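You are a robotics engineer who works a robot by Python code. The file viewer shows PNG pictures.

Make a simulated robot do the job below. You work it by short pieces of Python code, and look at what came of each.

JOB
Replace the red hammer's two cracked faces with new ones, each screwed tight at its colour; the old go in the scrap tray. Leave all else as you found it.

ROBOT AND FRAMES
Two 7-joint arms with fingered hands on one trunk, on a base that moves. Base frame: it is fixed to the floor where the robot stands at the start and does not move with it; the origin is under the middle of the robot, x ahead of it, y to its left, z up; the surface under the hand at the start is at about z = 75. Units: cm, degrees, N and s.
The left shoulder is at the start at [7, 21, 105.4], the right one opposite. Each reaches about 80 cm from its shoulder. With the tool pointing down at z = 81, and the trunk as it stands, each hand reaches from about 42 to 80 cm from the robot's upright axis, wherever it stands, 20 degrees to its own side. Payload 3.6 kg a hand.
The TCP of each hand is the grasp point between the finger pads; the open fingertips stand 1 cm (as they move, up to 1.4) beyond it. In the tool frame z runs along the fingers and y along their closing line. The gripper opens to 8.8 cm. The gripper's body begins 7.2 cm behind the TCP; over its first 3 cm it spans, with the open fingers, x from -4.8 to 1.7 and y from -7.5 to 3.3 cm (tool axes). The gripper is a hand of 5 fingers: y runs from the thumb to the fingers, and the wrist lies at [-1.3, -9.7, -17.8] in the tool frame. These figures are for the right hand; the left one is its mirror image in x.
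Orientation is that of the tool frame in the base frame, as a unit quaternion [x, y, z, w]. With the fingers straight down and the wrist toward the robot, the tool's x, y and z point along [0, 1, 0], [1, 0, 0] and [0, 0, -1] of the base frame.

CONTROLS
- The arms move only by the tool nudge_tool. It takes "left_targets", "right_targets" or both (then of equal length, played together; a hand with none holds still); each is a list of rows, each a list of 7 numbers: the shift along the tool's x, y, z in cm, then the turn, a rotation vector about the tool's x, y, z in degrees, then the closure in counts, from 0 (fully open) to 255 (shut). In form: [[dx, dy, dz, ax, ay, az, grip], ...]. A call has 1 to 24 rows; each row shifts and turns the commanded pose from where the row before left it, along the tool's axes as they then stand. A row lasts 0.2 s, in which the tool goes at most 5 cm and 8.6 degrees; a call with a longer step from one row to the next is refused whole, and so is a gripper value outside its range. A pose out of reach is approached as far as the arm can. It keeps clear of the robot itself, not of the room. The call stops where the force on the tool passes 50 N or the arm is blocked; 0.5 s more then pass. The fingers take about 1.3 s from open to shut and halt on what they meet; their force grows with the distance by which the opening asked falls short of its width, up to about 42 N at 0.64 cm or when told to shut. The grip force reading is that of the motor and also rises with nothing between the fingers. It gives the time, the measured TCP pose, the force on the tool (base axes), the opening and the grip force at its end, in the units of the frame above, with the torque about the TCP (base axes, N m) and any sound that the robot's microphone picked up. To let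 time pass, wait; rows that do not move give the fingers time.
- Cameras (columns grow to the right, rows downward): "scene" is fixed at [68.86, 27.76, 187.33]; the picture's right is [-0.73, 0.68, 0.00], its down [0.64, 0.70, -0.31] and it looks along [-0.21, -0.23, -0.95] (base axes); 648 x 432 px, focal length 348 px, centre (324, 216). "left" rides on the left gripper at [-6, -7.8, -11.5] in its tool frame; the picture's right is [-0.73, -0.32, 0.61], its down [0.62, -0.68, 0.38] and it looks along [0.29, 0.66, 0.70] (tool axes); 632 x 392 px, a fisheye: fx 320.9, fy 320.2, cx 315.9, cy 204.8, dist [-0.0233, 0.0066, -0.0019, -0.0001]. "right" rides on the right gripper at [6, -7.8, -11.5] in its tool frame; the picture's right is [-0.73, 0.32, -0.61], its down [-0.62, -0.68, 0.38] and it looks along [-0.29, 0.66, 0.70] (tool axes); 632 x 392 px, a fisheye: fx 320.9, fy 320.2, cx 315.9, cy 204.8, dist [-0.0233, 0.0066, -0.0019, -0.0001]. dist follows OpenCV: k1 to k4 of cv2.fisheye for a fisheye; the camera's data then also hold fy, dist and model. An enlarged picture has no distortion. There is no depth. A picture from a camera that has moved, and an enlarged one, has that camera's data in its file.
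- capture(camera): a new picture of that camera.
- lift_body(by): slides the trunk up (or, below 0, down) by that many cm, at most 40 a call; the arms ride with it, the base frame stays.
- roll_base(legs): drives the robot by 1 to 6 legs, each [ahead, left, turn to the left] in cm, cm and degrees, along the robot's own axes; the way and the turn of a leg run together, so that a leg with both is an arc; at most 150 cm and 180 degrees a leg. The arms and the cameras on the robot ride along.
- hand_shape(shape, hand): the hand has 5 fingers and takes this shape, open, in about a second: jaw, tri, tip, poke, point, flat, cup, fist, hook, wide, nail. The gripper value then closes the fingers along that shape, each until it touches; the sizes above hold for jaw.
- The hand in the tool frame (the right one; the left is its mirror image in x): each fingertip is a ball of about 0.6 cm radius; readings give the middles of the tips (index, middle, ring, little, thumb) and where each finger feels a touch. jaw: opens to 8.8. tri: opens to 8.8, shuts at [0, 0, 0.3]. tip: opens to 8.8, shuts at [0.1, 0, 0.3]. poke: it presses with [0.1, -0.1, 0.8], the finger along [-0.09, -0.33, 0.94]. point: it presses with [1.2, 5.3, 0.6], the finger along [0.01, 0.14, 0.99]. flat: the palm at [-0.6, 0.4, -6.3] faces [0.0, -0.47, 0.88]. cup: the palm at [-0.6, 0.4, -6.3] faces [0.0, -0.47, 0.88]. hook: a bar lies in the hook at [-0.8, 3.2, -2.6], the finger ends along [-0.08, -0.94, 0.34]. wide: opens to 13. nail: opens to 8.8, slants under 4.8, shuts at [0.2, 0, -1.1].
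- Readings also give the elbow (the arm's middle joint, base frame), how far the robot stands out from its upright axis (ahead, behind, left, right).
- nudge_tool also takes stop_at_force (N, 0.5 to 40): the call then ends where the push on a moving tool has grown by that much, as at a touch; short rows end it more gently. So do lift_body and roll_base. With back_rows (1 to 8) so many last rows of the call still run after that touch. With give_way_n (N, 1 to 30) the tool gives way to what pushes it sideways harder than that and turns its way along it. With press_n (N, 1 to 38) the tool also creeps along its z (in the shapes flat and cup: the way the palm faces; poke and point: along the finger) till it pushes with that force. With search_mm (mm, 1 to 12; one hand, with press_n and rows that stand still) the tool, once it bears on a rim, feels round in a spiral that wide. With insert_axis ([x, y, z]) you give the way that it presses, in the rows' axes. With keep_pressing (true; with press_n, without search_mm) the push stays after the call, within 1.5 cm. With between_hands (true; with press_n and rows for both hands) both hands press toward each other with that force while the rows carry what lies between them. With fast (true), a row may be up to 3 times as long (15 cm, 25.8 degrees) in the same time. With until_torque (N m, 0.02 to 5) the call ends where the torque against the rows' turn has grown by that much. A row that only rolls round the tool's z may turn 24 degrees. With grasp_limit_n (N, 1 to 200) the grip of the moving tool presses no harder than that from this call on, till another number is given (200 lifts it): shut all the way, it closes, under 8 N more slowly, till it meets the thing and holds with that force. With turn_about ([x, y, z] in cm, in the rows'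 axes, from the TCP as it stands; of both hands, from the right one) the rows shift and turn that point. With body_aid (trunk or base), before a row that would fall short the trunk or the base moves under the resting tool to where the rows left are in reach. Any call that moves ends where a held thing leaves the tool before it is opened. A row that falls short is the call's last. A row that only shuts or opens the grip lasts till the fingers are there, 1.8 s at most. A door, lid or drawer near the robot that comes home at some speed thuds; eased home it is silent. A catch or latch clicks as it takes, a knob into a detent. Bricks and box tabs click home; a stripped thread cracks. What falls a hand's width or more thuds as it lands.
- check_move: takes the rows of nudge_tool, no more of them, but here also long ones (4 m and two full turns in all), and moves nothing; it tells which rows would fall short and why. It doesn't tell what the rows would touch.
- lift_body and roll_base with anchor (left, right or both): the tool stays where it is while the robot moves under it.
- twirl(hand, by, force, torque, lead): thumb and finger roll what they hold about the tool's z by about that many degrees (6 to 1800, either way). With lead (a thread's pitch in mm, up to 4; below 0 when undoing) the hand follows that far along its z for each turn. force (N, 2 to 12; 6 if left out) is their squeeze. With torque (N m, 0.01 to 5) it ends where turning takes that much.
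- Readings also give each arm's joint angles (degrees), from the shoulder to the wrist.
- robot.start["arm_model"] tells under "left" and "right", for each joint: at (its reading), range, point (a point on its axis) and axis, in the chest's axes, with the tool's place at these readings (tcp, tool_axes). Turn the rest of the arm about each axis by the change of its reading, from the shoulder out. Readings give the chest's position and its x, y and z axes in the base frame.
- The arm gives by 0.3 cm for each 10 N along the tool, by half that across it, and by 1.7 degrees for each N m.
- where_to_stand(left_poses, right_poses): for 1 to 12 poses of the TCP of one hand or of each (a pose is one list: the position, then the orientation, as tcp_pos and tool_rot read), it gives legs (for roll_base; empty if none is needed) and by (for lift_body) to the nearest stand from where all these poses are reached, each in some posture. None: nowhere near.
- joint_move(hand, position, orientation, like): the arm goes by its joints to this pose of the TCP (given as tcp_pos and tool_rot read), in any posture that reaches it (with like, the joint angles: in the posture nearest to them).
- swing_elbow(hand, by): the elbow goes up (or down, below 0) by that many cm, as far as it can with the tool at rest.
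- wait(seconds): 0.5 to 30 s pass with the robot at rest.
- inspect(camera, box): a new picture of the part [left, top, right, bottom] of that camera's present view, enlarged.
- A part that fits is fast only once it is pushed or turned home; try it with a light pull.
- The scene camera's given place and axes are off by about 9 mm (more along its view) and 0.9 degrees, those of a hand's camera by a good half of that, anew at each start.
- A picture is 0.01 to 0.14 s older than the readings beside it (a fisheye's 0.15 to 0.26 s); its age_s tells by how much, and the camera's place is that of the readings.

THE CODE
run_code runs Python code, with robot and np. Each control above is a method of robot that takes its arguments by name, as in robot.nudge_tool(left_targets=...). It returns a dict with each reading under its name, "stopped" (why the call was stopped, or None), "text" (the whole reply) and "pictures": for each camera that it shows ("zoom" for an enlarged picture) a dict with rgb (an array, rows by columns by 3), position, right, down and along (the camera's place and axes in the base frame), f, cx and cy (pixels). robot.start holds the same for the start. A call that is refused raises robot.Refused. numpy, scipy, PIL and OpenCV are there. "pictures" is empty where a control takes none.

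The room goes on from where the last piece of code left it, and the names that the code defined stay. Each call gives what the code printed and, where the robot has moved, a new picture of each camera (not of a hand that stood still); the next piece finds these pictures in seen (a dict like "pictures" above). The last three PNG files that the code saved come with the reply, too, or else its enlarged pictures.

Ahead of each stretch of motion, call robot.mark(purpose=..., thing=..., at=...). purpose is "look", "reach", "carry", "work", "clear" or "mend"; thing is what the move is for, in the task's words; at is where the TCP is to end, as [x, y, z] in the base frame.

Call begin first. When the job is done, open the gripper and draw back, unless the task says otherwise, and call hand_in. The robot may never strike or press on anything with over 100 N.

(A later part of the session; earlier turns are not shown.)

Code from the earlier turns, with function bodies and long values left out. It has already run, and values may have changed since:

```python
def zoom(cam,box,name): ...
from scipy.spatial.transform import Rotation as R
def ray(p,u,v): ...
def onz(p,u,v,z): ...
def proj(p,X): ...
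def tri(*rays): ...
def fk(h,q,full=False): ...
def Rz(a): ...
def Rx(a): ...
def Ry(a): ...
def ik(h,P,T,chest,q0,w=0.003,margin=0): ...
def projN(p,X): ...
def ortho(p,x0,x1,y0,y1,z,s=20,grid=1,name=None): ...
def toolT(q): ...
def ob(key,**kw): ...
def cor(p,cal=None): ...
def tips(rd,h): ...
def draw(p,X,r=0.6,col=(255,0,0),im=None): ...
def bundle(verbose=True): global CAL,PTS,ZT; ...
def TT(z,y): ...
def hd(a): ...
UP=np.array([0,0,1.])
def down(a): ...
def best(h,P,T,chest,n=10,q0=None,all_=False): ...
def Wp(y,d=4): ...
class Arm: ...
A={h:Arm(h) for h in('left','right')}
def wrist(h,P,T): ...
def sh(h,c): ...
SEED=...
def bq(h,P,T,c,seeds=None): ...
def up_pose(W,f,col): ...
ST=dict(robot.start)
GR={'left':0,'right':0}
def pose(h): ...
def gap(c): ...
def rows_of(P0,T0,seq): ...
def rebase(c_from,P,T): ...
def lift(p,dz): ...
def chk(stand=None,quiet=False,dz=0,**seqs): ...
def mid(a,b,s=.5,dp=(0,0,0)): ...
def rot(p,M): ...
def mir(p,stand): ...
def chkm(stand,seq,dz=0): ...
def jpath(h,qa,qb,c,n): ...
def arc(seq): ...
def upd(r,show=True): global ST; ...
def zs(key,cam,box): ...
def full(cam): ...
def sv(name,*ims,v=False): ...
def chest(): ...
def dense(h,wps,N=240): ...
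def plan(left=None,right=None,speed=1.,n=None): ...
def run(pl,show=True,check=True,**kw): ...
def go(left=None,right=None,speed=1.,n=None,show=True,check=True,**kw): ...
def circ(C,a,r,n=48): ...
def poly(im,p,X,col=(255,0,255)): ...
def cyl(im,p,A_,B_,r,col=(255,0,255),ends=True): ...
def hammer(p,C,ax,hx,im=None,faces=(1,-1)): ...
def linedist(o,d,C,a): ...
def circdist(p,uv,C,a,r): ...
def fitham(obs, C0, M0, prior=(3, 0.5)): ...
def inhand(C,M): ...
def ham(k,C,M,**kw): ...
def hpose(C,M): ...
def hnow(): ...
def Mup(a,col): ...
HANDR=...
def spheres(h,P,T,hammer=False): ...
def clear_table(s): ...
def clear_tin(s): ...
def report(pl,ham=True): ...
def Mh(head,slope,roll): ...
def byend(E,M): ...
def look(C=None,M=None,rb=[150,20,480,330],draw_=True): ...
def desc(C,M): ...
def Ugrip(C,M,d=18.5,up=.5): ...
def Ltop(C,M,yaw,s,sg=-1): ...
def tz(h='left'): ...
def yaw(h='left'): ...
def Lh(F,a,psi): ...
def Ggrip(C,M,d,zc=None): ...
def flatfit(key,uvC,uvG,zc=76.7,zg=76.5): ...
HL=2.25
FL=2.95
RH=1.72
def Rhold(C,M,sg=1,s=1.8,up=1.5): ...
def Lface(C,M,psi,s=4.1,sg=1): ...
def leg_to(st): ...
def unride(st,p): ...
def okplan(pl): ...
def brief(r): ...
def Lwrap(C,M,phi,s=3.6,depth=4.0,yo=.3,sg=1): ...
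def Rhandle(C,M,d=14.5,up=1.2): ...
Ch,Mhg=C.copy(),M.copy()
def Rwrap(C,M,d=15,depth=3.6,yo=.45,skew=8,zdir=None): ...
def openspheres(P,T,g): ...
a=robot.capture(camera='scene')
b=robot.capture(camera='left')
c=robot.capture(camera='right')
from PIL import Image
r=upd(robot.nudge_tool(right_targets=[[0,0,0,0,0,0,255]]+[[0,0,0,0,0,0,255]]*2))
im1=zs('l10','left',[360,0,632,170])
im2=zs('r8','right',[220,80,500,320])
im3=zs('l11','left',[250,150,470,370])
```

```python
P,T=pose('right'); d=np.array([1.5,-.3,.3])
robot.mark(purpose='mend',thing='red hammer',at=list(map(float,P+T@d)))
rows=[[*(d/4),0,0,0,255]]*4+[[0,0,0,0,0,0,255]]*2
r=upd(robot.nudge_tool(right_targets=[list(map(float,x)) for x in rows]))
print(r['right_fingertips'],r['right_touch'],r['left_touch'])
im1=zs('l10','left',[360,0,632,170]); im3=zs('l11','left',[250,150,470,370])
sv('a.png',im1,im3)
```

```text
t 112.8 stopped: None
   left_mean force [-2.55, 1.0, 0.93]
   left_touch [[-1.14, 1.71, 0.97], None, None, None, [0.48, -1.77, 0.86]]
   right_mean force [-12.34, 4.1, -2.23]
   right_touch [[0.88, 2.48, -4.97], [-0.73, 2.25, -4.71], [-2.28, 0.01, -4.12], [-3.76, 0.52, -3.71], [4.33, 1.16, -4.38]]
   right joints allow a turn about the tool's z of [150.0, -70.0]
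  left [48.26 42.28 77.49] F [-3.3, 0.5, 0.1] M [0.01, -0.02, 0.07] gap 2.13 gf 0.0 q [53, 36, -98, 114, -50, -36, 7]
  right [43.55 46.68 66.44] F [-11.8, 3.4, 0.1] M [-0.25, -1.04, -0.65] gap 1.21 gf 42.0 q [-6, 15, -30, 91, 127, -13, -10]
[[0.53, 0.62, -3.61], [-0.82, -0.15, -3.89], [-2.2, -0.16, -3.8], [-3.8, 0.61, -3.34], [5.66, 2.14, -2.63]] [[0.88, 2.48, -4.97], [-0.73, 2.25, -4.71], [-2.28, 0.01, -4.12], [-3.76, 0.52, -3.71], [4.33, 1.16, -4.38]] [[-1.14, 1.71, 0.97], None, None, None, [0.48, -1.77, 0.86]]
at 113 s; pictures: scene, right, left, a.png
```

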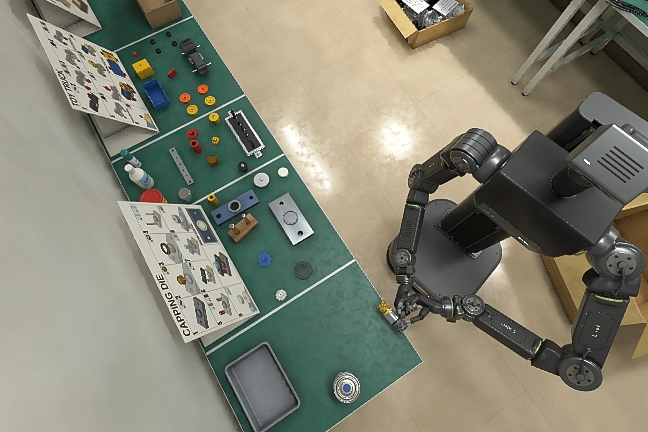

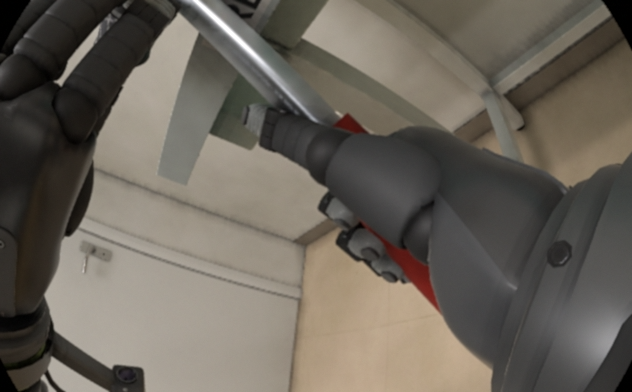

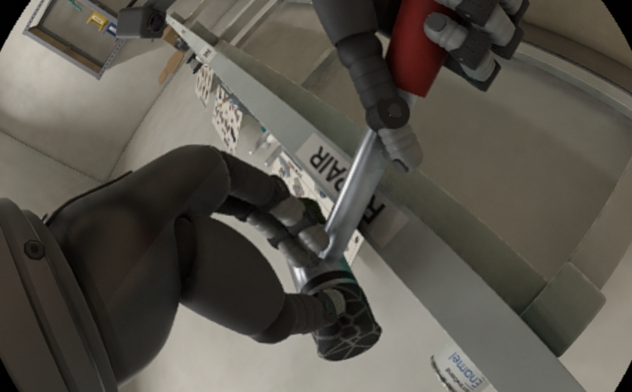

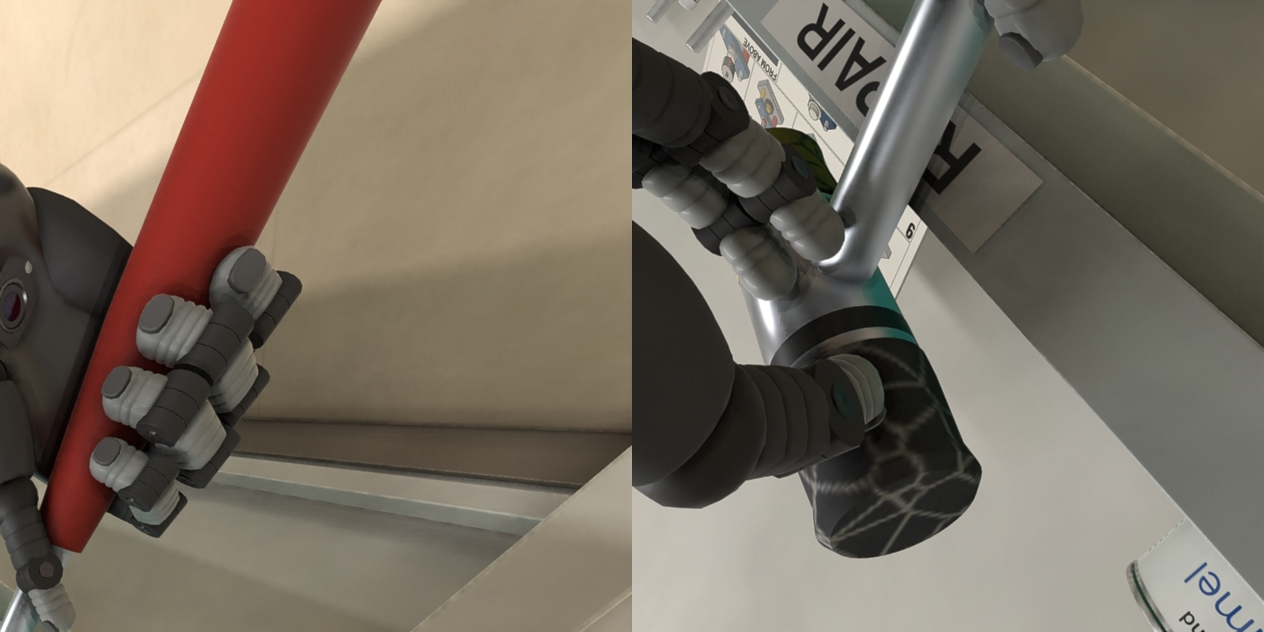

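```python
for h in('left','right'):
    m=robot.start['arm_model'][h];print(h,{k:(v if k!='joints' else None) for k,v in m.items()} if 'joints' in m else m.keys())
    for j in m.get('joints',[]):print(j)
print(HANDR.round(1))
print([k for k in dir(A['left']) if not k.startswith('_')])
im3=zs('l11','left',[250,90,480,380]);im4=zs('s5','scene',[360,275,440,355]);im5=zs('r8','right',[120,0,460,330])
sv('a.png',im3);sv('b.png',im4);sv('c.png',im5)
```

```text
left dict_keys(['at', 'range', 'point', 'axis', 'slides', 'tcp', 'tool_axes'])
right dict_keys(['at', 'range', 'point', 'axis', 'slides', 'tcp', 'tool_axes'])
[[  0.    0.    0.3   0.7]
 [ -3.6   0.3  -1.    0.8]
 [ -3.8   2.4  -4.    1. ]
 [  0.8   2.8  -3.5   1.1]
 [ -1.    3.   -3.5   1.1]
 [  1.    2.2  -7.5   1.3]
 [ -3.6   1.8  -7.5   1.3]
 [  0.   -2.5  -2.5   1.1]
 [  0.   -3.   -6.    1.6]
 [ -1.3  -3.5 -10.    3.6]
 [ -1.3  -6.4 -13.4   4.3]
 [ -1.3  -9.7 -17.8   5.5]
 [  6.5  -8.6 -12.5   2.2]]
['K', 'K2', 'P', 'T', 'a', 'fk', 'h', 'marg', 'p', 'rg', 'solve']
at 113 s; pictures: a.png, b.png, c.png
```

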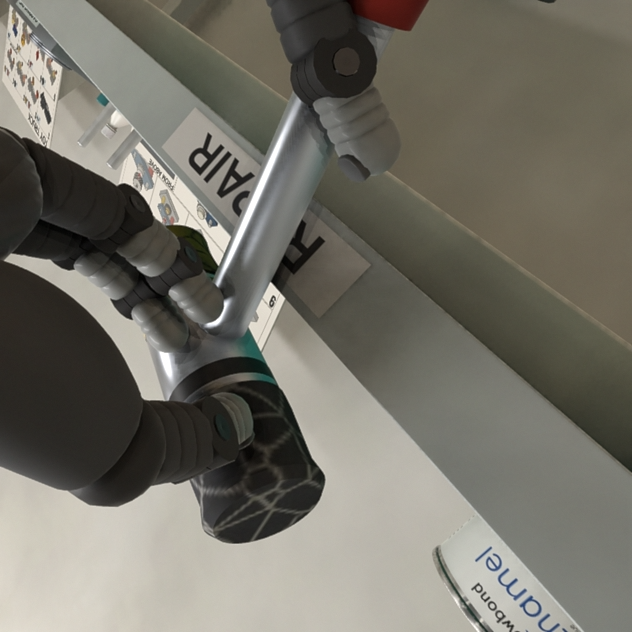

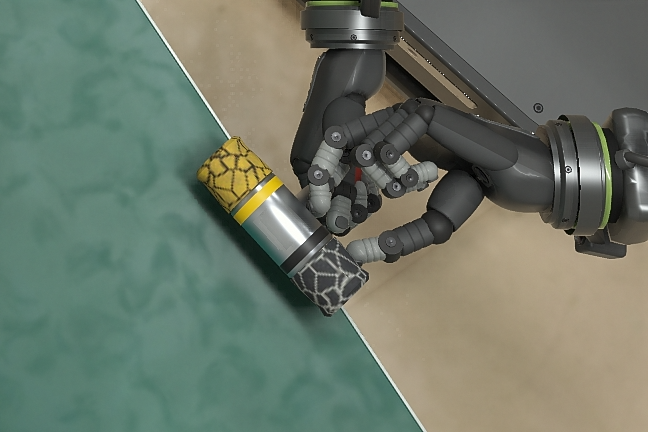

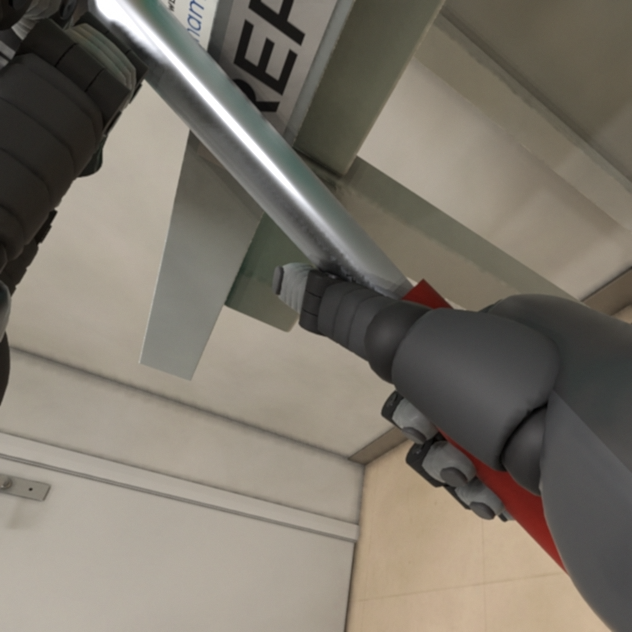

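```python
obs=[('l11','shaft',[(293,97),(255,185),(222,265),(330,160),(290,245),(250,325)]),('l11','head',[(157,370),(168,398),(255,335),(270,368)]),
('l11',('circ',HL,RH),[(215,380),(250,372),(272,378)]),
('s5','head',[(283,183),(305,205),(328,230),(238,222),(260,248),(285,275)]),('s5',('circ',-HL,RH),[(230,212),(248,190),(273,172)]),('s5',('circ',HL,RH),[(290,277),(312,256),(334,237)]),
('r8','shaft',[(190,30),(280,130),(400,275),(150,88),(230,175),(305,258)])]
C,M=fitham(obs,Ch+Mhg[:,0]*1.5,Mhg);print(C,M);HI=inhand(C,M);print(HI)
sv('a.png',ham('l11',C,M),ham('r8',C,M));sv('b.png',ham('s5',C,M))
for h in('left','right'):print(h,A[h].rg.tolist(),SEED[h])
print(pose('right'),pose('left'),HL,FL,RH)
```

```text
fit rms 0.06 max 0.15
[50.88 39.8  78.29] [[ 0.48  0.   -0.88]
 [-0.13  0.99 -0.07]
 [ 0.87  0.14  0.47]]
(array([14.39,  3.89, -4.4 ]), array([[ 0.98, -0.01,  0.19],
       [ 0.19, -0.15, -0.97],
       [ 0.04,  0.99, -0.14]]))
left [[-66.0, 170.0], [-23.0, 147.0], [-147.0, 147.0], [2.0, 144.0], [-164.0, 164.0], [-81.0, 81.0], [-172.0, 172.0]] [[90, 45, -90, 110, 60, -65, 70], [90, 45, -90, 110, -110, 60, -100]]
right [[-66.0, 170.0], [-23.0, 147.0], [-147.0, 147.0], [2.0, 144.0], [-164.0, 164.0], [-81.0, 81.0], [-172.0, 172.0]] [[55, 40, -70, 100, -100, 60, -100], [55, 40, -70, 100, 80, -60, 60], [5, 15, -50, 100, 40, 55, -60], [5, 15, -50, 100, -140, -55, 120]]
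(array([43.55, 46.68, 66.44]), array([[ 0.3 ,  0.94,  0.15],
       [-0.15, -0.1 ,  0.98],
       [ 0.94, -0.32,  0.11]])) (array([48.26, 42.28, 77.49]), array([[-0.03, -0.12,  0.99],
       [-0.17, -0.98, -0.13],
       [ 0.98, -0.18,  0.01]])) 2.25 2.95 1.72
at 113 s; pictures: a.png, b.png
```

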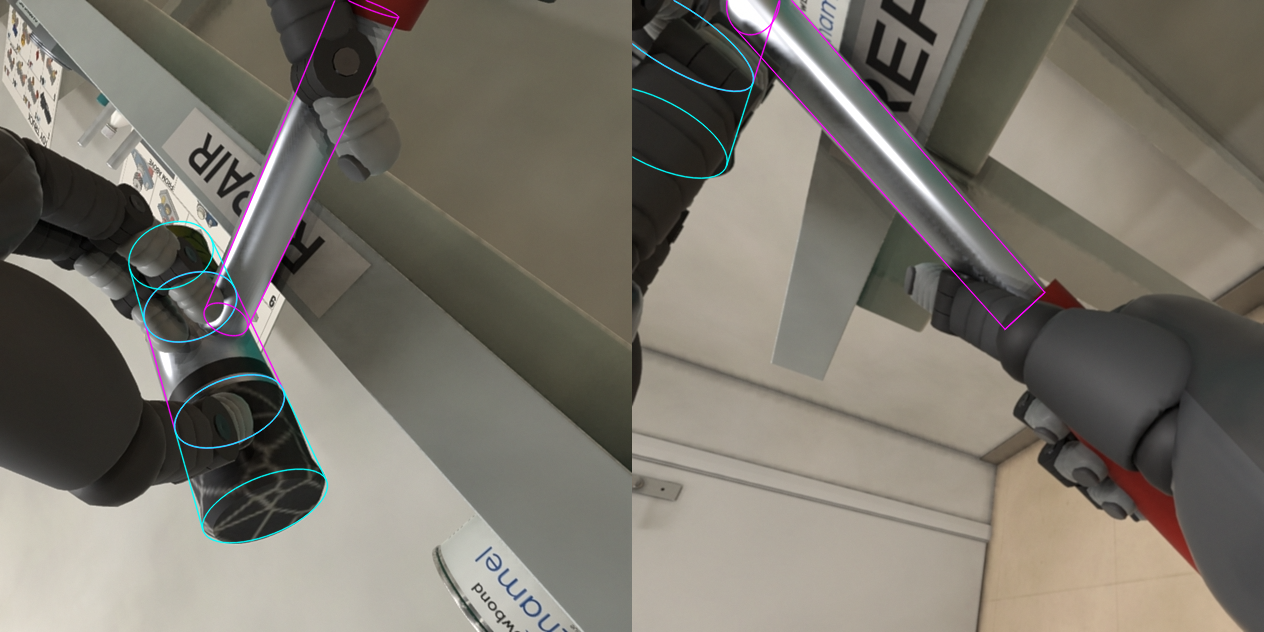

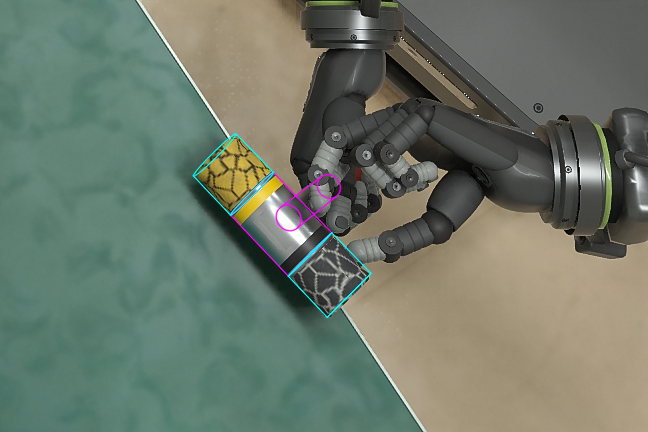

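```python
def Mstand(head,sg=-1):  # black direction sg*UP
    hx=hd(head);ax=sg*UP;return np.stack([hx,ax,np.cross(hx,ax)],1)
print(np.linalg.det(HI[1]),np.linalg.det(Mstand(80)))
def Lside(F,a,az,al,zt=0.25,little=True):
    # F: point on the face axis; a: outward axis; az: unit vector (perp. to a) the fingers point along; al: tilt from axial
    az=az-a*(az@a);az=az/np.linalg.norm(az);s,c=np.sin(np.radians(al)),np.cos(np.radians(al))
    z=-a*c+az*s;x=(-a*s-az*c)*(1 if little else -1);T=np.stack([x,np.cross(z,x),z],1)
    return F-z*zt,T
for st in [chest(),(8,32,105.4,-10),(5,38,105.4,-5)]:
  for head in (70,85):
    C1=np.array([61,41,80.2]);M1=Mstand(head);PR=hpose(C1,M1)
    print(st,head,'R',PR[0],bq('right',*PR,st)[:2])
    for d in(-25,0,30):
        print('   L',d,bq('left',*Lside(C1+UP*4,UP,hd(head+180+d),72),st,seeds=SEED['left']+[ST['left_joint angles']])[:3])
    print('   Ltop',bq('left',*Lside(C1+UP*4,UP,hd(head+180+30),0),st,seeds=SEED['left']+[ST['left_joint angles']])[:3])
```

```text
0.9999999999999992 0.9999999999999999
(-0.01, 41.84, 105.42, 4.9) 70 R [55.6  27.35 75.1 ] [(14, [93, 45, -121, 112, -150, 66, -73], [34.0, 4.0, 105.0]), (12, [85, 47, -111, 112, 28, -69, 101], [33.0, 3.0, 103.0])]
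   L -25 []
   L 0 [(34, [57, 15, -56, 55, 122, -47, 2], [31.0, 71.0, 91.0]), (25, [82, 17, -113, 55, 17, 38, 147], [34.0, 73.0, 100.0])]
   L 30 [(50, [54, 27, -70, 88, 32, -17, 107], [28.0, 77.0, 90.0]), (49, [50, 26, -64, 88, 38, -19, 96], [27.0, 76.0, 88.0]), (28, [44, 22, -54, 88, -136, 24, -98], [26.0, 75.0, 86.0])]
   Ltop [(19, [104, 0, -117, 72, -107, 62, -93], [35.0, 63.0, 111.0]), (18, [103, 0, -116, 72, 72, -63, 87], [35.0, 63.0, 111.0]), (17, [101, 1, -114, 72, 70, -64, 86], [35.0, 64.0, 110.0])]
(-0.01, 41.84, 105.42, 4.9) 85 R [59.32 26.42 75.1 ] [(26, [70, 52, -90, 104, 30, -55, 72], [30.0, 1.0, 98.0]), (18, [46, 48, -59, 104, 27, -63, 55], [28.0, 2.0, 91.0])]
   L -25 [(19, [78, 8, -109, 33, 7, 59, 153], [35.0, 68.0, 98.0]), (16, [64, 6, -56, 33, 129, -65, -11], [33.0, 67.0, 94.0])]
   L 0 [(47, [56, 24, -65, 75, 108, -23, 27], [29.0, 76.0, 90.0]), (35, [83, 25, -112, 75, 47, 15, 119], [33.0, 76.0, 101.0]), (20, [53, 23, -61, 75, -77, 25, -152], [28.0, 75.0, 89.0])]
   L 30 [(44, [44, 23, -61, 95, 1, -36, 128], [26.0, 75.0, 86.0]), (13, [90, 21, -123, 95, -17, -43, -159], [34.0, 75.0, 104.0]), (0, [23, -1, -25, 95, -164, 41, -106], [19.0, 63.0, 78.0])]
   Ltop [(13, [105, -7, -121, 66, -101, 68, -82], [35.0, 60.0, 112.0]), (12, [105, -7, -121, 66, 79, -69, 98], [35.0, 60.0, 112.0])]
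(8, 32, 105.4, -10) 70 R [55.6  27.35 75.1 ] [(12, [102, 3, -130, 109, -139, 69, -52], [41.0, 6.0, 110.0]), (10, [100, 5, -127, 109, 40, -71, 125], [41.0, 5.0, 109.0])]
   L -25 [(17, [81, 53, -108, 72, -1, 64, 147], [42.0, 71.0, 101.0]), (10, [48, 49, -52, 72, 141, -71, -11], [39.0, 70.0, 92.0])]
   L 0 [(37, [24, 57, -32, 97, 127, -41, 6], [32.0, 74.0, 90.0]), (32, [80, 67, -108, 97, 10, 30, 140], [37.0, 76.0, 102.0]), (6, [17, 47, -16, 97, -68, 51, -166], [31.0, 72.0, 86.0])]
   L 30 [(24, [16, 68, -39, 120, 8, -13, 134], [29.0, 78.0, 93.0]), (24, [0, 51, -13, 120, -130, 24, -101], [25.0, 74.0, 86.0]), (15, [79, 74, -112, 120, -48, -22, -157], [34.0, 78.0, 102.0])]
   Ltop [(12, [116, 41, -128, 120, 58, -69, 107], [44.0, 66.0, 115.0]), (12, [117, 41, -129, 120, -122, 69, -73], [44.0, 66.0, 115.0]), (11, [115, 42, -127, 120, 58, -70, 106], [44.0, 66.0, 114.0])]
(8, 32, 105.4, -10) 85 R [59.32 26.42 75.1 ] [(18, [85, 19, -110, 104, 30, -63, 93], [39.0, -2.0, 102.0]), (16, [92, 16, -119, 104, -148, 59, -79], [40.0, -1.0, 105.0])]
   L -25 [(27, [32, 54, -36, 88, 132, -54, 0], [35.0, 73.0, 90.0]), (27, [81, 62, -109, 88, 4, 43, 145], [39.0, 74.0, 102.0])]
   L 0 [(34, [73, 73, -102, 110, 45, 12, 107], [34.0, 78.0, 101.0]), (34, [79, 72, -110, 110, -127, -13, -80], [35.0, 78.0, 102.0]), (34, [59, 73, -85, 110, 22, 9, 127], [33.0, 78.0, 100.0])]
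   L 30 [(16, [8, 61, -32, 128, -9, -35, 144], [27.0, 76.0, 89.0]), (13, [-6, 18, 2, 128, -151, 45, -108], [20.0, 61.0, 76.0]), (3, [83, 70, -119, 128, -31, -47, -169], [36.0, 77.0, 102.0])]
   Ltop [(9, [121, 32, -134, 117, 67, -72, 122], [45.0, 62.0, 118.0]), (9, [121, 32, -134, 117, -113, 72, -58], [45.0, 62.0, 118.0])]
(5, 38, 105.4, -5) 70 R [55.6  27.35 75.1 ] [(13, [99, 22, -128, 113, -146, 68, -61], [38.0, 5.0, 108.0]), (10, [95, 25, -123, 113, 33, -71, 115], [38.0, 3.0, 106.0])]
   L -25 [(16, [81, 32, -109, 56, 2, 65, 149], [42.0, 70.0, 100.0]), (9, [59, 31, -60, 56, 138, -72, -12], [39.0, 70.0, 92.0])]
   L 0 [(42, [43, 43, -50, 87, 121, -39, 11], [33.0, 76.0, 89.0]), (34, [84, 48, -113, 87, 20, 27, 137], [38.0, 77.0, 102.0]), (8, [36, 37, -37, 87, -70, 46, -164], [32.0, 74.0, 86.0])]
   L 30 [(33, [38, 51, -57, 111, 16, -21, 122], [30.0, 79.0, 90.0]), (33, [35, 49, -52, 111, 22, -22, 115], [29.0, 79.0, 88.0]), (26, [19, 35, -28, 111, -138, 32, -101], [26.0, 74.0, 82.0])]
   Ltop [(17, [114, 21, -126, 103, -114, 64, -75], [42.0, 65.0, 116.0]), (16, [113, 21, -125, 103, 66, -65, 105], [42.0, 65.0, 115.0]), (13, [110, 23, -121, 103, 64, -68, 103], [42.0, 66.0, 114.0])]
(5, 38, 105.4, -5) 85 R [59.32 26.42 75.1 ] [(21, [78, 36, -101, 106, 28, -60, 81], [34.0, -1.0, 99.0]), (14, [85, 34, -110, 106, -150, 56, -92], [35.0, -1.0, 102.0])]
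   L -25 [(28, [48, 38, -50, 76, 128, -53, 2], [35.0, 74.0, 90.0]), (27, [83, 43, -112, 76, 10, 42, 145], [39.0, 75.0, 102.0])]
   L 0 [(44, [75, 54, -102, 100, 63, 7, 92], [35.0, 80.0, 100.0]), (44, [72, 54, -97, 100, 49, 5, 104], [35.0, 80.0, 99.0]), (43, [77, 54, -104, 100, -112, -8, -92], [35.0, 80.0, 100.0])]
   L 30 [(26, [29, 44, -50, 118, -4, -41, 135], [28.0, 77.0, 86.0]), (7, [89, 47, -123, 118, -22, -52, -165], [38.0, 77.0, 104.0]), (4, [6, 4, -8, 118, -160, 48, -113], [20.0, 60.0, 75.0])]
   Ltop [(13, [116, 14, -130, 99, 75, -68, 117], [42.0, 61.0, 117.0]), (13, [117, 14, -130, 99, -105, 68, -63], [42.0, 61.0, 117.0])]
at 113 s; pictures: none, as the robot has not moved
```

```python
c0=chest()
for dz in (8,14,20):
  st=(c0[0],c0[1],c0[2]+dz,c0[3])
  for C1,head in ((np.array([61,41,80.2]),85),(np.array([60,42,80.2]),90)):
    M1=Mstand(head);PR=hpose(C1,M1)
    print(dz,head,'R',PR[0],bq('right',*PR,st)[:2])
    for d in(-20,0,30):
        print('   L',d,bq('left',*Lside(C1+UP*4,UP,hd(head+180+d),72),st,seeds=SEED['left']+[ST['left_joint angles']])[:2])
    print('   Ltop',bq('left',*Lside(C1+UP*4,UP,hd(head+180+10),0),st,seeds=SEED['left']+[ST['left_joint angles']])[:2])
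```

```text
8 85 R [59.32 26.42 75.1 ] [(32, [55, 47, -83, 95, 20, -49, 72], [29.0, 3.0, 101.0]), (26, [34, 41, -52, 95, 18, -55, 51], [25.0, 5.0, 94.0])]
   L -20 [(9, [61, -3, -41, 11, 118, -67, -27], [33.0, 62.0, 101.0]), (9, [67, -2, -107, 11, 7, 64, 147], [33.0, 62.0, 101.0])]
   L 0 [(40, [71, 20, -107, 62, 37, 20, 120], [32.0, 74.0, 103.0]), (39, [45, 16, -54, 62, 113, -28, 5], [27.0, 72.0, 93.0])]
   L 30 [(41, [35, 18, -56, 84, -9, -24, 128], [23.0, 72.0, 90.0]), (15, [76, 20, -117, 84, -30, -41, -157], [33.0, 74.0, 105.0])]
   Ltop [(23, [91, 1, -114, 69, -120, 58, -95], [36.0, 64.0, 113.0]), (21, [89, 2, -111, 69, 57, -60, 84], [36.0, 64.0, 112.0])]
8 90 R [59.59 27.33 75.1 ] [(36, [55, 47, -82, 93, 23, -45, 65], [29.0, 3.0, 100.0]), (31, [38, 42, -57, 93, 22, -50, 49], [26.0, 4.0, 95.0])]
   L -20 [(30, [71, 14, -108, 44, 13, 44, 142], [33.0, 71.0, 103.0]), (29, [51, 11, -52, 44, 124, -52, -13], [29.0, 69.0, 96.0])]
   L 0 [(48, [66, 26, -99, 72, 46, 11, 106], [30.0, 76.0, 101.0]), (44, [68, 25, -103, 72, 56, 13, 99], [31.0, 76.0, 102.0])]
   L 30 [(40, [31, 18, -54, 89, -16, -30, 132], [21.0, 72.0, 89.0]), (12, [76, 21, -118, 89, -25, -49, -160], [32.0, 74.0, 105.0])]
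   Ltop [(20, [93, 1, -117, 73, -119, 61, -87], [36.0, 64.0, 114.0]), (19, [92, 2, -115, 73, 59, -62, 92], [36.0, 65.0, 113.0])]
14 85 R [59.32 26.42 75.1 ] [(38, [47, 42, -79, 85, 13, -43, 72], [28.0, 5.0, 103.0]), (34, [29, 35, -50, 85, 12, -47, 50], [24.0, 7.0, 97.0])]
   L -20 []
   L 0 [(37, [63, 14, -106, 47, 31, 28, 122], [31.0, 70.0, 105.0]), (37, [62, 14, -103, 47, 27, 28, 124], [31.0, 70.0, 105.0])]
   L 30 [(35, [29, 12, -51, 73, -18, -14, 128], [21.0, 69.0, 94.0]), (19, [17, -4, -22, 73, -145, 18, -134], [17.0, 61.0, 91.0])]
   Ltop [(22, [78, 0, -106, 63, 47, -59, 82], [35.0, 63.0, 112.0]), (22, [82, -1, -113, 63, -128, 56, -95], [35.0, 63.0, 114.0])]
14 90 R [59.59 27.33 75.1 ] [(42, [47, 42, -78, 83, 16, -39, 66], [28.0, 5.0, 103.0]), (39, [34, 38, -58, 83, 16, -42, 49], [26.0, 6.0, 99.0])]
   L -20 []
   L 0 [(43, [61, 20, -103, 58, 45, 20, 106], [30.0, 73.0, 105.0]), (43, [58, 20, -96, 58, 32, 18, 114], [29.0, 73.0, 103.0])]
   L 30 [(35, [25, 12, -48, 78, -26, -19, 133], [19.0, 69.0, 93.0]), (14, [64, 19, -113, 78, -36, -44, -158], [31.0, 73.0, 105.0])]
   Ltop [(22, [84, 0, -116, 66, -127, 59, -87], [35.0, 63.0, 115.0]), (19, [80, 1, -110, 66, 49, -62, 90], [35.0, 64.0, 113.0])]
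20 85 R [59.32 26.42 75.1 ] [(46, [40, 35, -75, 72, 6, -35, 73], [28.0, 8.0, 106.0]), (44, [28, 30, -53, 72, 7, -37, 53], [24.0, 9.0, 102.0])]
   L -20 []
   L 0 []
   L 30 [(27, [51, 13, -100, 57, -62, -30, -145], [28.0, 69.0, 106.0]), (26, [25, 3, -39, 57, -26, 0, 123], [20.0, 64.0, 98.0])]
   Ltop [(21, [67, -2, -99, 52, 37, -56, 77], [33.0, 62.0, 113.0]), (20, [55, -3, -75, 52, 19, -61, 65], [31.0, 61.0, 109.0])]
20 90 R [59.59 27.33 75.1 ] [(50, [40, 35, -75, 70, 10, -31, 66], [28.0, 8.0, 106.0]), (48, [33, 32, -60, 70, 11, -33, 52], [26.0, 9.0, 103.0])]
   L -20 []
   L 0 [(33, [54, 10, -101, 36, 33, 31, 115], [29.0, 68.0, 107.0]), (33, [51, 10, -90, 36, 18, 30, 121], [28.0, 68.0, 106.0])]
   L 30 [(25, [19, 2, -35, 63, -41, -4, 133], [17.0, 64.0, 97.0]), (20, [52, 14, -104, 63, -51, -38, -152], [28.0, 70.0, 106.0])]
   Ltop [(22, [68, -1, -103, 56, 38, -59, 86], [33.0, 63.0, 114.0]), (20, [74, -3, -114, 56, -134, 55, -89], [34.0, 62.0, 116.0])]
at 113 s; pictures: none, as the robot has not moved
```

```python
C1=np.array([60,42,80.2]);M1=Mstand(90)
PL,TL=pose('left');PR,TR=pose('right')
Ls=Lside(C1+UP*4,UP,hd(-105),72)
Tm=TT(-UP*.9+hd(-45)*.45,hd(-45))   # half way, fingers down
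def slerpT(a,b,s):return R.from_rotvec(R.from_matrix(b@a.T).as_rotvec()*s).as_matrix()@a
pl=plan(left=[(PL+[-2.5,1.2,.3],TL,197),(np.array([43,54,81.]),slerpT(TL,Tm,.3),150)],right=[(PR+[-.6,.15,0],TR,255)],speed=.7)
report(pl);print(okplan(pl))
robot.mark(purpose='clear',thing='red hammer',at=[43,54,81])
r=run(pl);print(r['right_touch'],r['right_fingertips'])
ok=not r['stopped'] and sum(t is not None for t in r['right_touch'])>=4
if ok:
    robot.mark(purpose='mend',thing='red hammer',at=list(map(float,pose('right')[0]+[0,0,8])))
    r=upd(robot.lift_body(by=8));print(r['right_touch'],r['right_fingertips'])
look(rb=[60,0,460,330])
```

```text
rows 8
table [0.9 0.9 0.9 0.9 0.9 0.9 0.9 0.9]
tin   [17.9 18.  18.1 18.2 18.3 18.3 18.4 18.5]
hands [ 1.4  3.2  4.9  6.2  7.3  8.4  9.5 10. ]
every row is in reach
t 115.7 stopped: None
   right_touch [[0.85, 2.19, -5.15], [-0.79, -0.36, -4.67], [-2.16, -0.62, -4.79], [-3.62, -0.2, -4.09], [4.02, 0.88, -4.91]]
   left joints allow a turn about the tool's z of [160.0, -180.0]
   right joints allow a turn about the tool's z of [150.0, -70.0]
  left [43.22 53.81 81.01] F [-0.2, 0.1, -1.1] M [-0.04, -0.01, 0.01] gap 3.39 gf 0.1 q [53, 63, -93, 135, -36, -32, 25]
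  right [43.24 46.63 66.47] F [-5.5, -0.1, 1.1] M [-0.2, -0.84, -0.35] gap 0.64 gf 42.0 q [-6, 16, -32, 92, 131, -12, -13]
[[0.85, 2.19, -5.15], [-0.79, -0.36, -4.67], [-2.16, -0.62, -4.79], [-3.62, -0.2, -4.09], [4.02, 0.88, -4.91]] [[0.6, 0.06, -4.03], [-0.78, -0.59, -4.51], [-2.2, -0.88, -4.45], [-3.77, -0.1, -3.73], [5.84, 2.24, -2.91]]
t 117.4 stopped: None
   right_touch [[0.91, 2.18, -5.5], [-0.89, -0.64, -4.93], [-2.18, -0.97, -4.91], [-3.65, -0.53, -4.28], [4.09, 1.1, -4.86]]
  left [43.46 53.71 88.93] F [-0.2, 0.3, 0.2] M [-0.03, -0.03, 0.01] gap 3.39 gf 0.1 q [54, 63, -94, 135, -36, -32, 25]
  right [43.36 46.51 74.24] F [0.4, 1.0, -4.1] M [0.27, 0.15, -0.05] gap 0.56 gf 41.9 q [-5, 18, -33, 92, 129, -11, -8]
[[0.91, 2.18, -5.5], [-0.89, -0.64, -4.93], [-2.18, -0.97, -4.91], [-3.65, -0.53, -4.28], [4.09, 1.1, -4.86]] [[0.69, -0.13, -4.04], [-0.83, -0.75, -4.63], [-2.15, -1.23, -4.8], [-3.57, -0.37, -4.03], [5.81, 2.39, -2.97]]
at 117 s; pictures: scene, right, left, a.png, b.png
```

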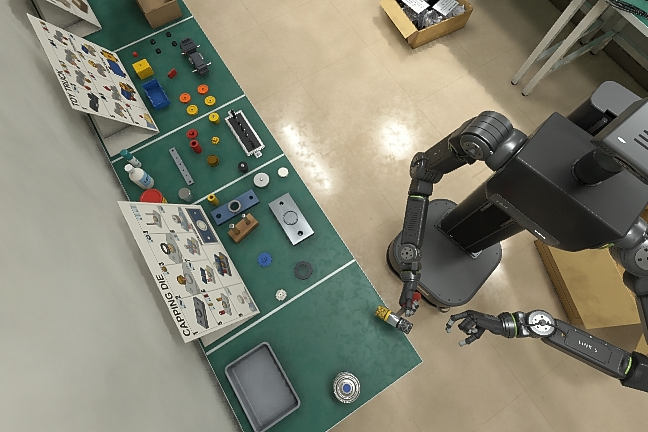

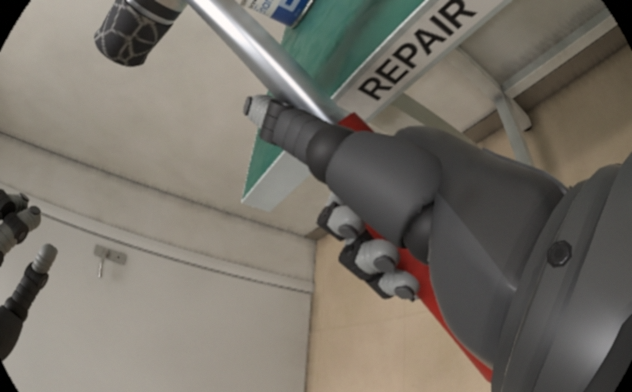

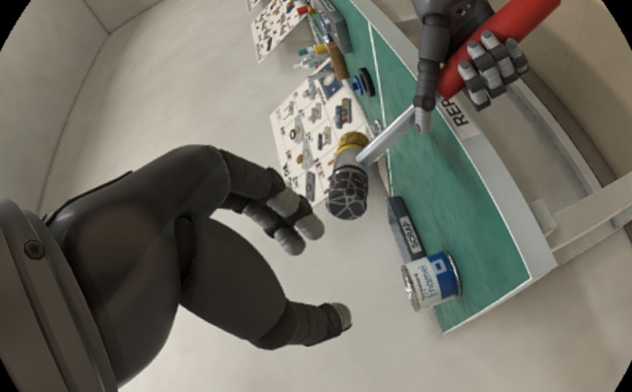

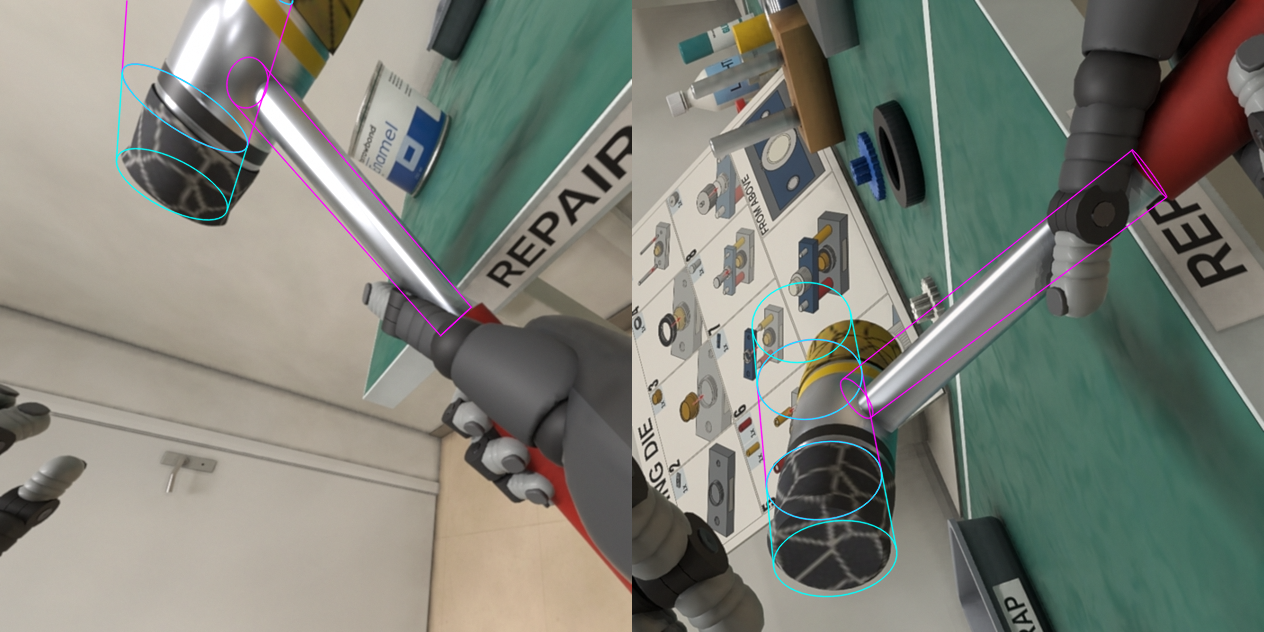

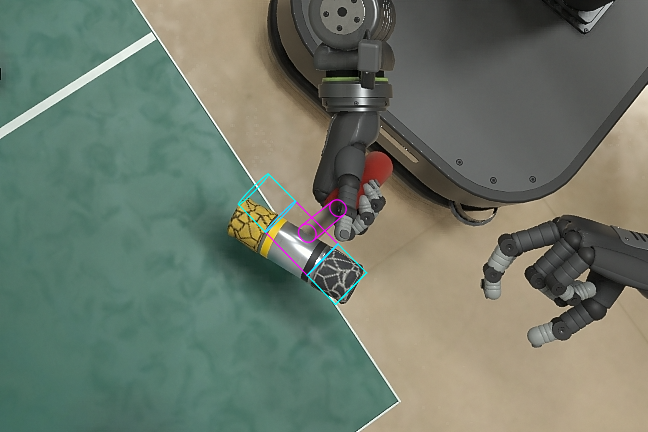

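```python
obs=[('r8','head',[(188,8),(172,45),(322,68),(295,110),(270,145)]),('r8',('circ',HL,RH),[(155,88),(190,130),(225,158),(258,168)]),
('r8','shaft',[(350,160),(430,260),(468,303),(275,135),(330,200),(400,283)]),
('l10','shaft',[(248,368),(328,300),(413,230),(268,425),(338,355),(403,290)]),('l10','head',[(165,395),(156,440),(265,440)]),('l10',('circ',HL,RH),[(168,450),(203,441),(248,458)]),
('s5','head',[(297,225),(320,240),(272,262),(295,274)])]
C,M=fitham(obs,*hnow());HI=inhand(C,M);print(HI)
sv('a.png',ham('r8',C,M),ham('l10',C,M));sv('b.png',ham('s5',C,M))
PRt=hpose(C1,M1);print(PRt,bq('right',*PRt,chest())[:2])
print(PRt[0]+np.array(ST['right_fingertips'])@PRt[1].T)
```

```text
fit rms 0.115 max 0.33
(array([13.87,  4.83, -4.03]), array([[ 0.95,  0.03,  0.32],
       [ 0.31, -0.39, -0.87],
       [ 0.1 ,  0.92, -0.38]]))
(array([61.75, 27.78, 75.04]), array([[-0.32,  0.87,  0.38],
       [ 0.95,  0.31,  0.1 ],
       [-0.03,  0.39, -0.92]])) [(49, [41, 46, -69, 91, 1, -32, 66], [27.0, 3.0, 97.0]), (49, [36, 44, -61, 91, 4, -32, 58], [26.0, 3.0, 95.0])]
[[59.9  28.   78.7 ]
 [59.62 26.31 79.04]
 [59.56 24.9  79.06]
 [61.05 23.89 78.72]
 [60.85 33.72 78.53]]
at 117 s; pictures: a.png, b.png
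```

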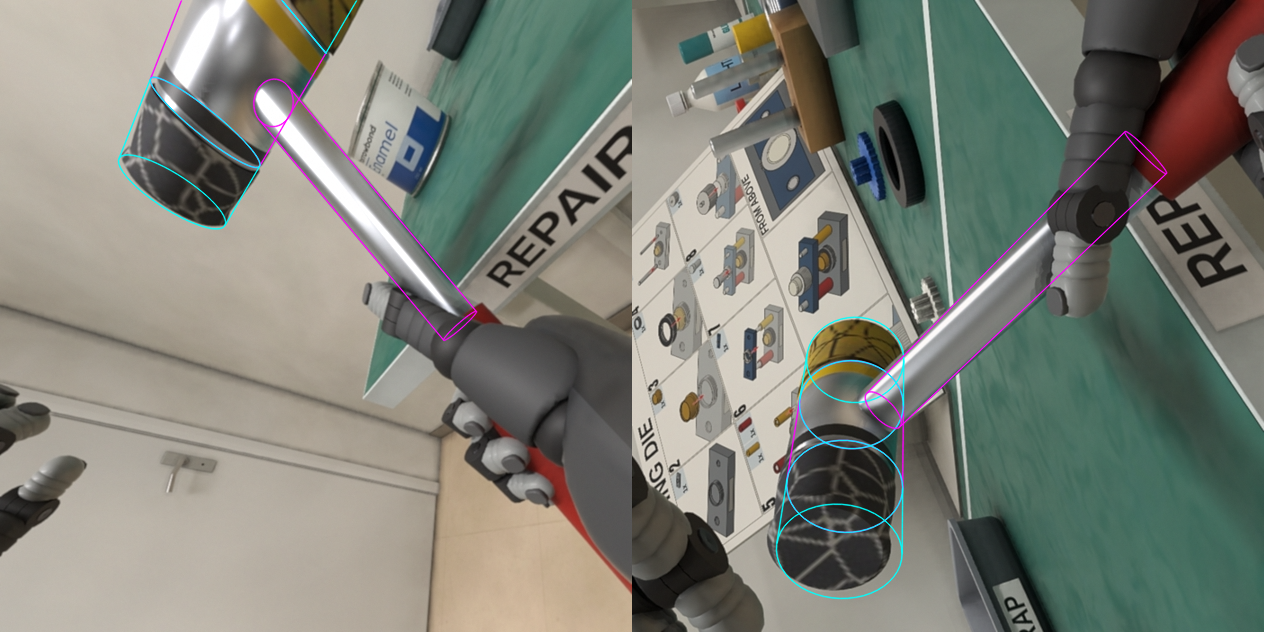

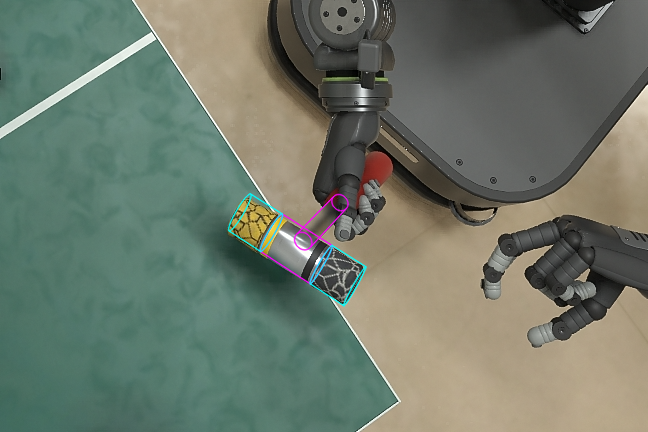

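```python
PL,TL=pose('left');PR,TR=pose('right')
Rh=hpose(C1+UP*2.5,M1)
Ls=Lside(C1+UP*4,UP,hd(-105),72)
Lh=(Ls[0]-Ls[1][:,2]*9+UP*2.5,Ls[1])
Tm=TT(-UP*.9+hd(-45)*.45,hd(-45))
pl=plan(right=[(np.array([45,42,82.]),slerpT(TR,Rh[1],.3),255),(np.array([54,32,83.5]),slerpT(TR,Rh[1],.75),255),(*Rh,255)],
        left=[(np.array([51,60,92.]),Tm,100),(*Lh,gap(6.5))],speed=.8)
report(pl);print(okplan(pl));print(Lh)
print([np.round(P+T@HI[0],0).tolist() for P,T,g in pl['right']][::2])
```

```text
rows 24
table [3.8 3.7 3.7 4.  4.1 4.3 4.5 4.8 5.1 4.8 4.4 4.3 4.7 5.4 6.2 6.6 6.9 7.2 7.1 6.2 5.1 3.7 2.3 1.6]
tin   [17.6 18.2 18.9 19.8 20.7 21.4 22.1 22.5 22.2 21.8 21.5 21.1 20.7 20.3 19.7 18.7 17.6 16.5 15.1 13.5 12.  10.7  9.5  9. ]
hands [10.1  9.9  9.3  8.9  8.7  8.5  8.4  8.4  8.7  9.1  9.6 10.1 10.6 11.  11.2 10.9 10.5 10.   9.5  9.2  8.7  7.9  6.8  6.5]
every row is in reach
(array([62.28, 50.5 , 89.56]), array([[ 0.08,  0.97, -0.25],
       [ 0.3 , -0.26, -0.92],
       [-0.95,  0.  , -0.31]]))
[[52.0, 40.0, 86.0], [51.0, 41.0, 90.0], [51.0, 42.0, 94.0], [51.0, 42.0, 96.0], [51.0, 43.0, 97.0], [51.0, 43.0, 97.0], [52.0, 43.0, 97.0], [53.0, 43.0, 96.0], [54.0, 43.0, 95.0], [56.0, 43.0, 93.0], [57.0, 43.0, 89.0], [59.0, 42.0, 84.0]]
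at 117 s; pictures: scene
```

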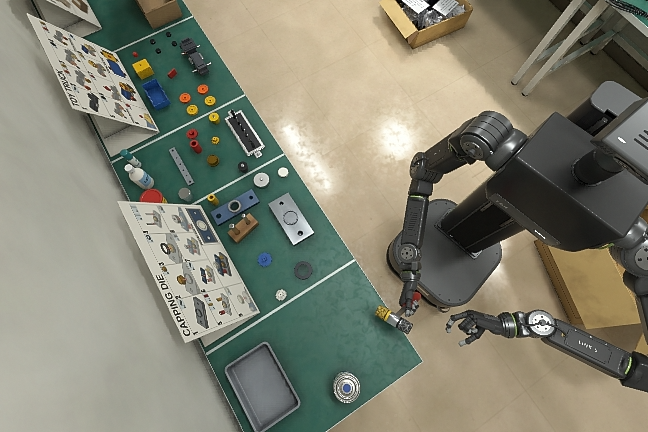

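```python
robot.mark(purpose='carry',thing='red hammer',at=list(map(float,Rh[0])))
r=run(pl);print(r['right_touch'],r['right_fingertips'])
look(rb=[60,0,400,260])
```

```text
t 123.8 stopped: None
   right_touch [[0.92, 2.12, -5.44], [-0.79, -0.82, -5.01], [-2.26, -1.27, -5.28], [-3.61, -0.56, -4.49], [4.24, 1.12, -4.7]]
   left joints allow a turn about the tool's z of [30.0, -30.0]
   right joints allow a turn about the tool's z of [0.0, -30.0]
  left [62.11 50.45 89.56] F [-0.4, 0.1, 0.5] M [-0.01, 0.03, 0.0] gap 6.6 gf 0.0 q [86, 25, -127, 56, 35, 46, 135]
  right [61.8  27.82 77.57] F [-0.2, -0.2, -5.2] M [-0.26, -0.07, -0.02] gap 0.47 gf 42.0 q [94, 36, -144, 96, 164, 40, -46]
[[0.92, 2.12, -5.44], [-0.79, -0.82, -5.01], [-2.26, -1.27, -5.28], [-3.61, -0.56, -4.49], [4.24, 1.12, -4.7]] [[0.69, -0.23, -4.21], [-0.74, -1.01, -4.89], [-2.1, -1.52, -5.09], [-3.57, -0.64, -4.19], [5.81, 2.39, -2.97]]
at 124 s; pictures: scene, right, left, a.png, b.png
```

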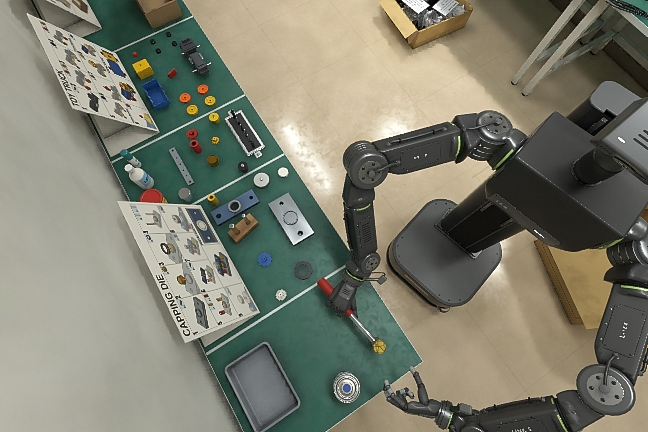

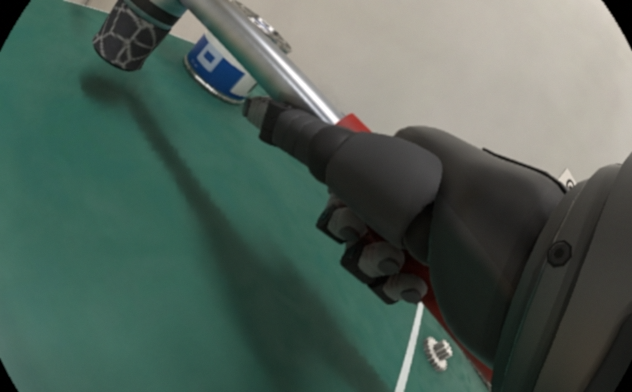

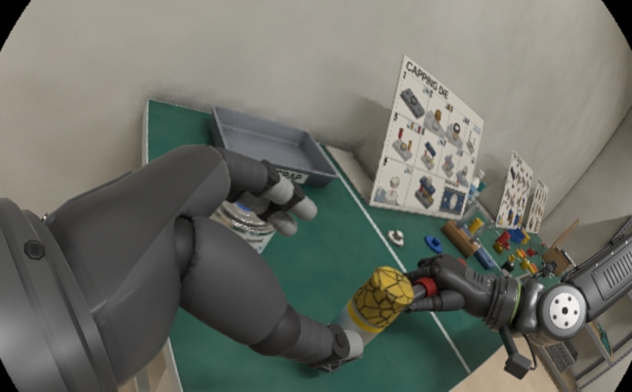

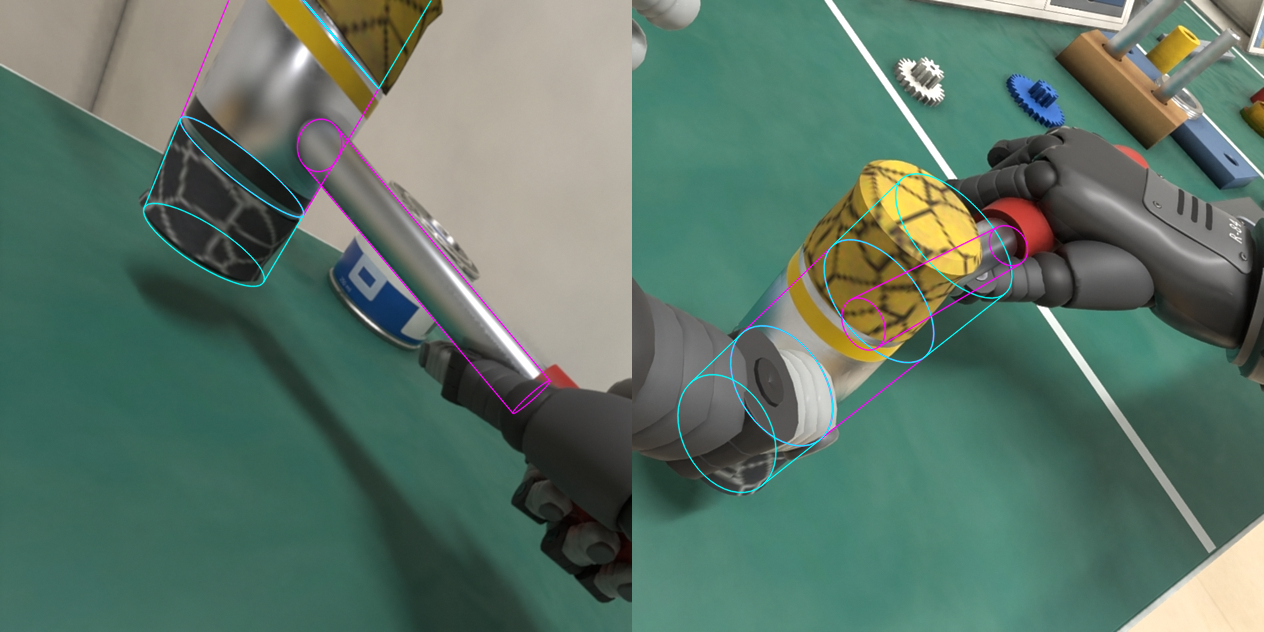

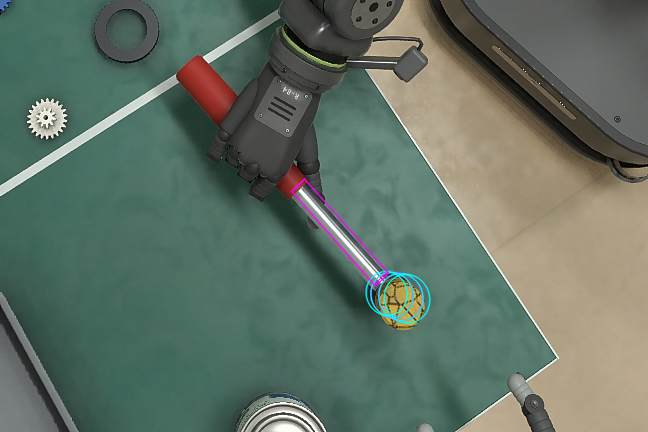

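```python
sv('a.png',zs('l10','left',[310,245,450,385]));sv('b.png',zs('r8','right',[70,0,370,160]));sv('c.png',zs('s5','scene',[305,272,413,362]))
print(ST['right_elbow'],ST['left_elbow'],ST['chest position'])
```

```text
[36.22, 6.96, 113.34] [32.69, 76.34, 109.72] [0.53, 41.88, 113.51]
at 124 s; pictures: a.png, b.png, c.png
```

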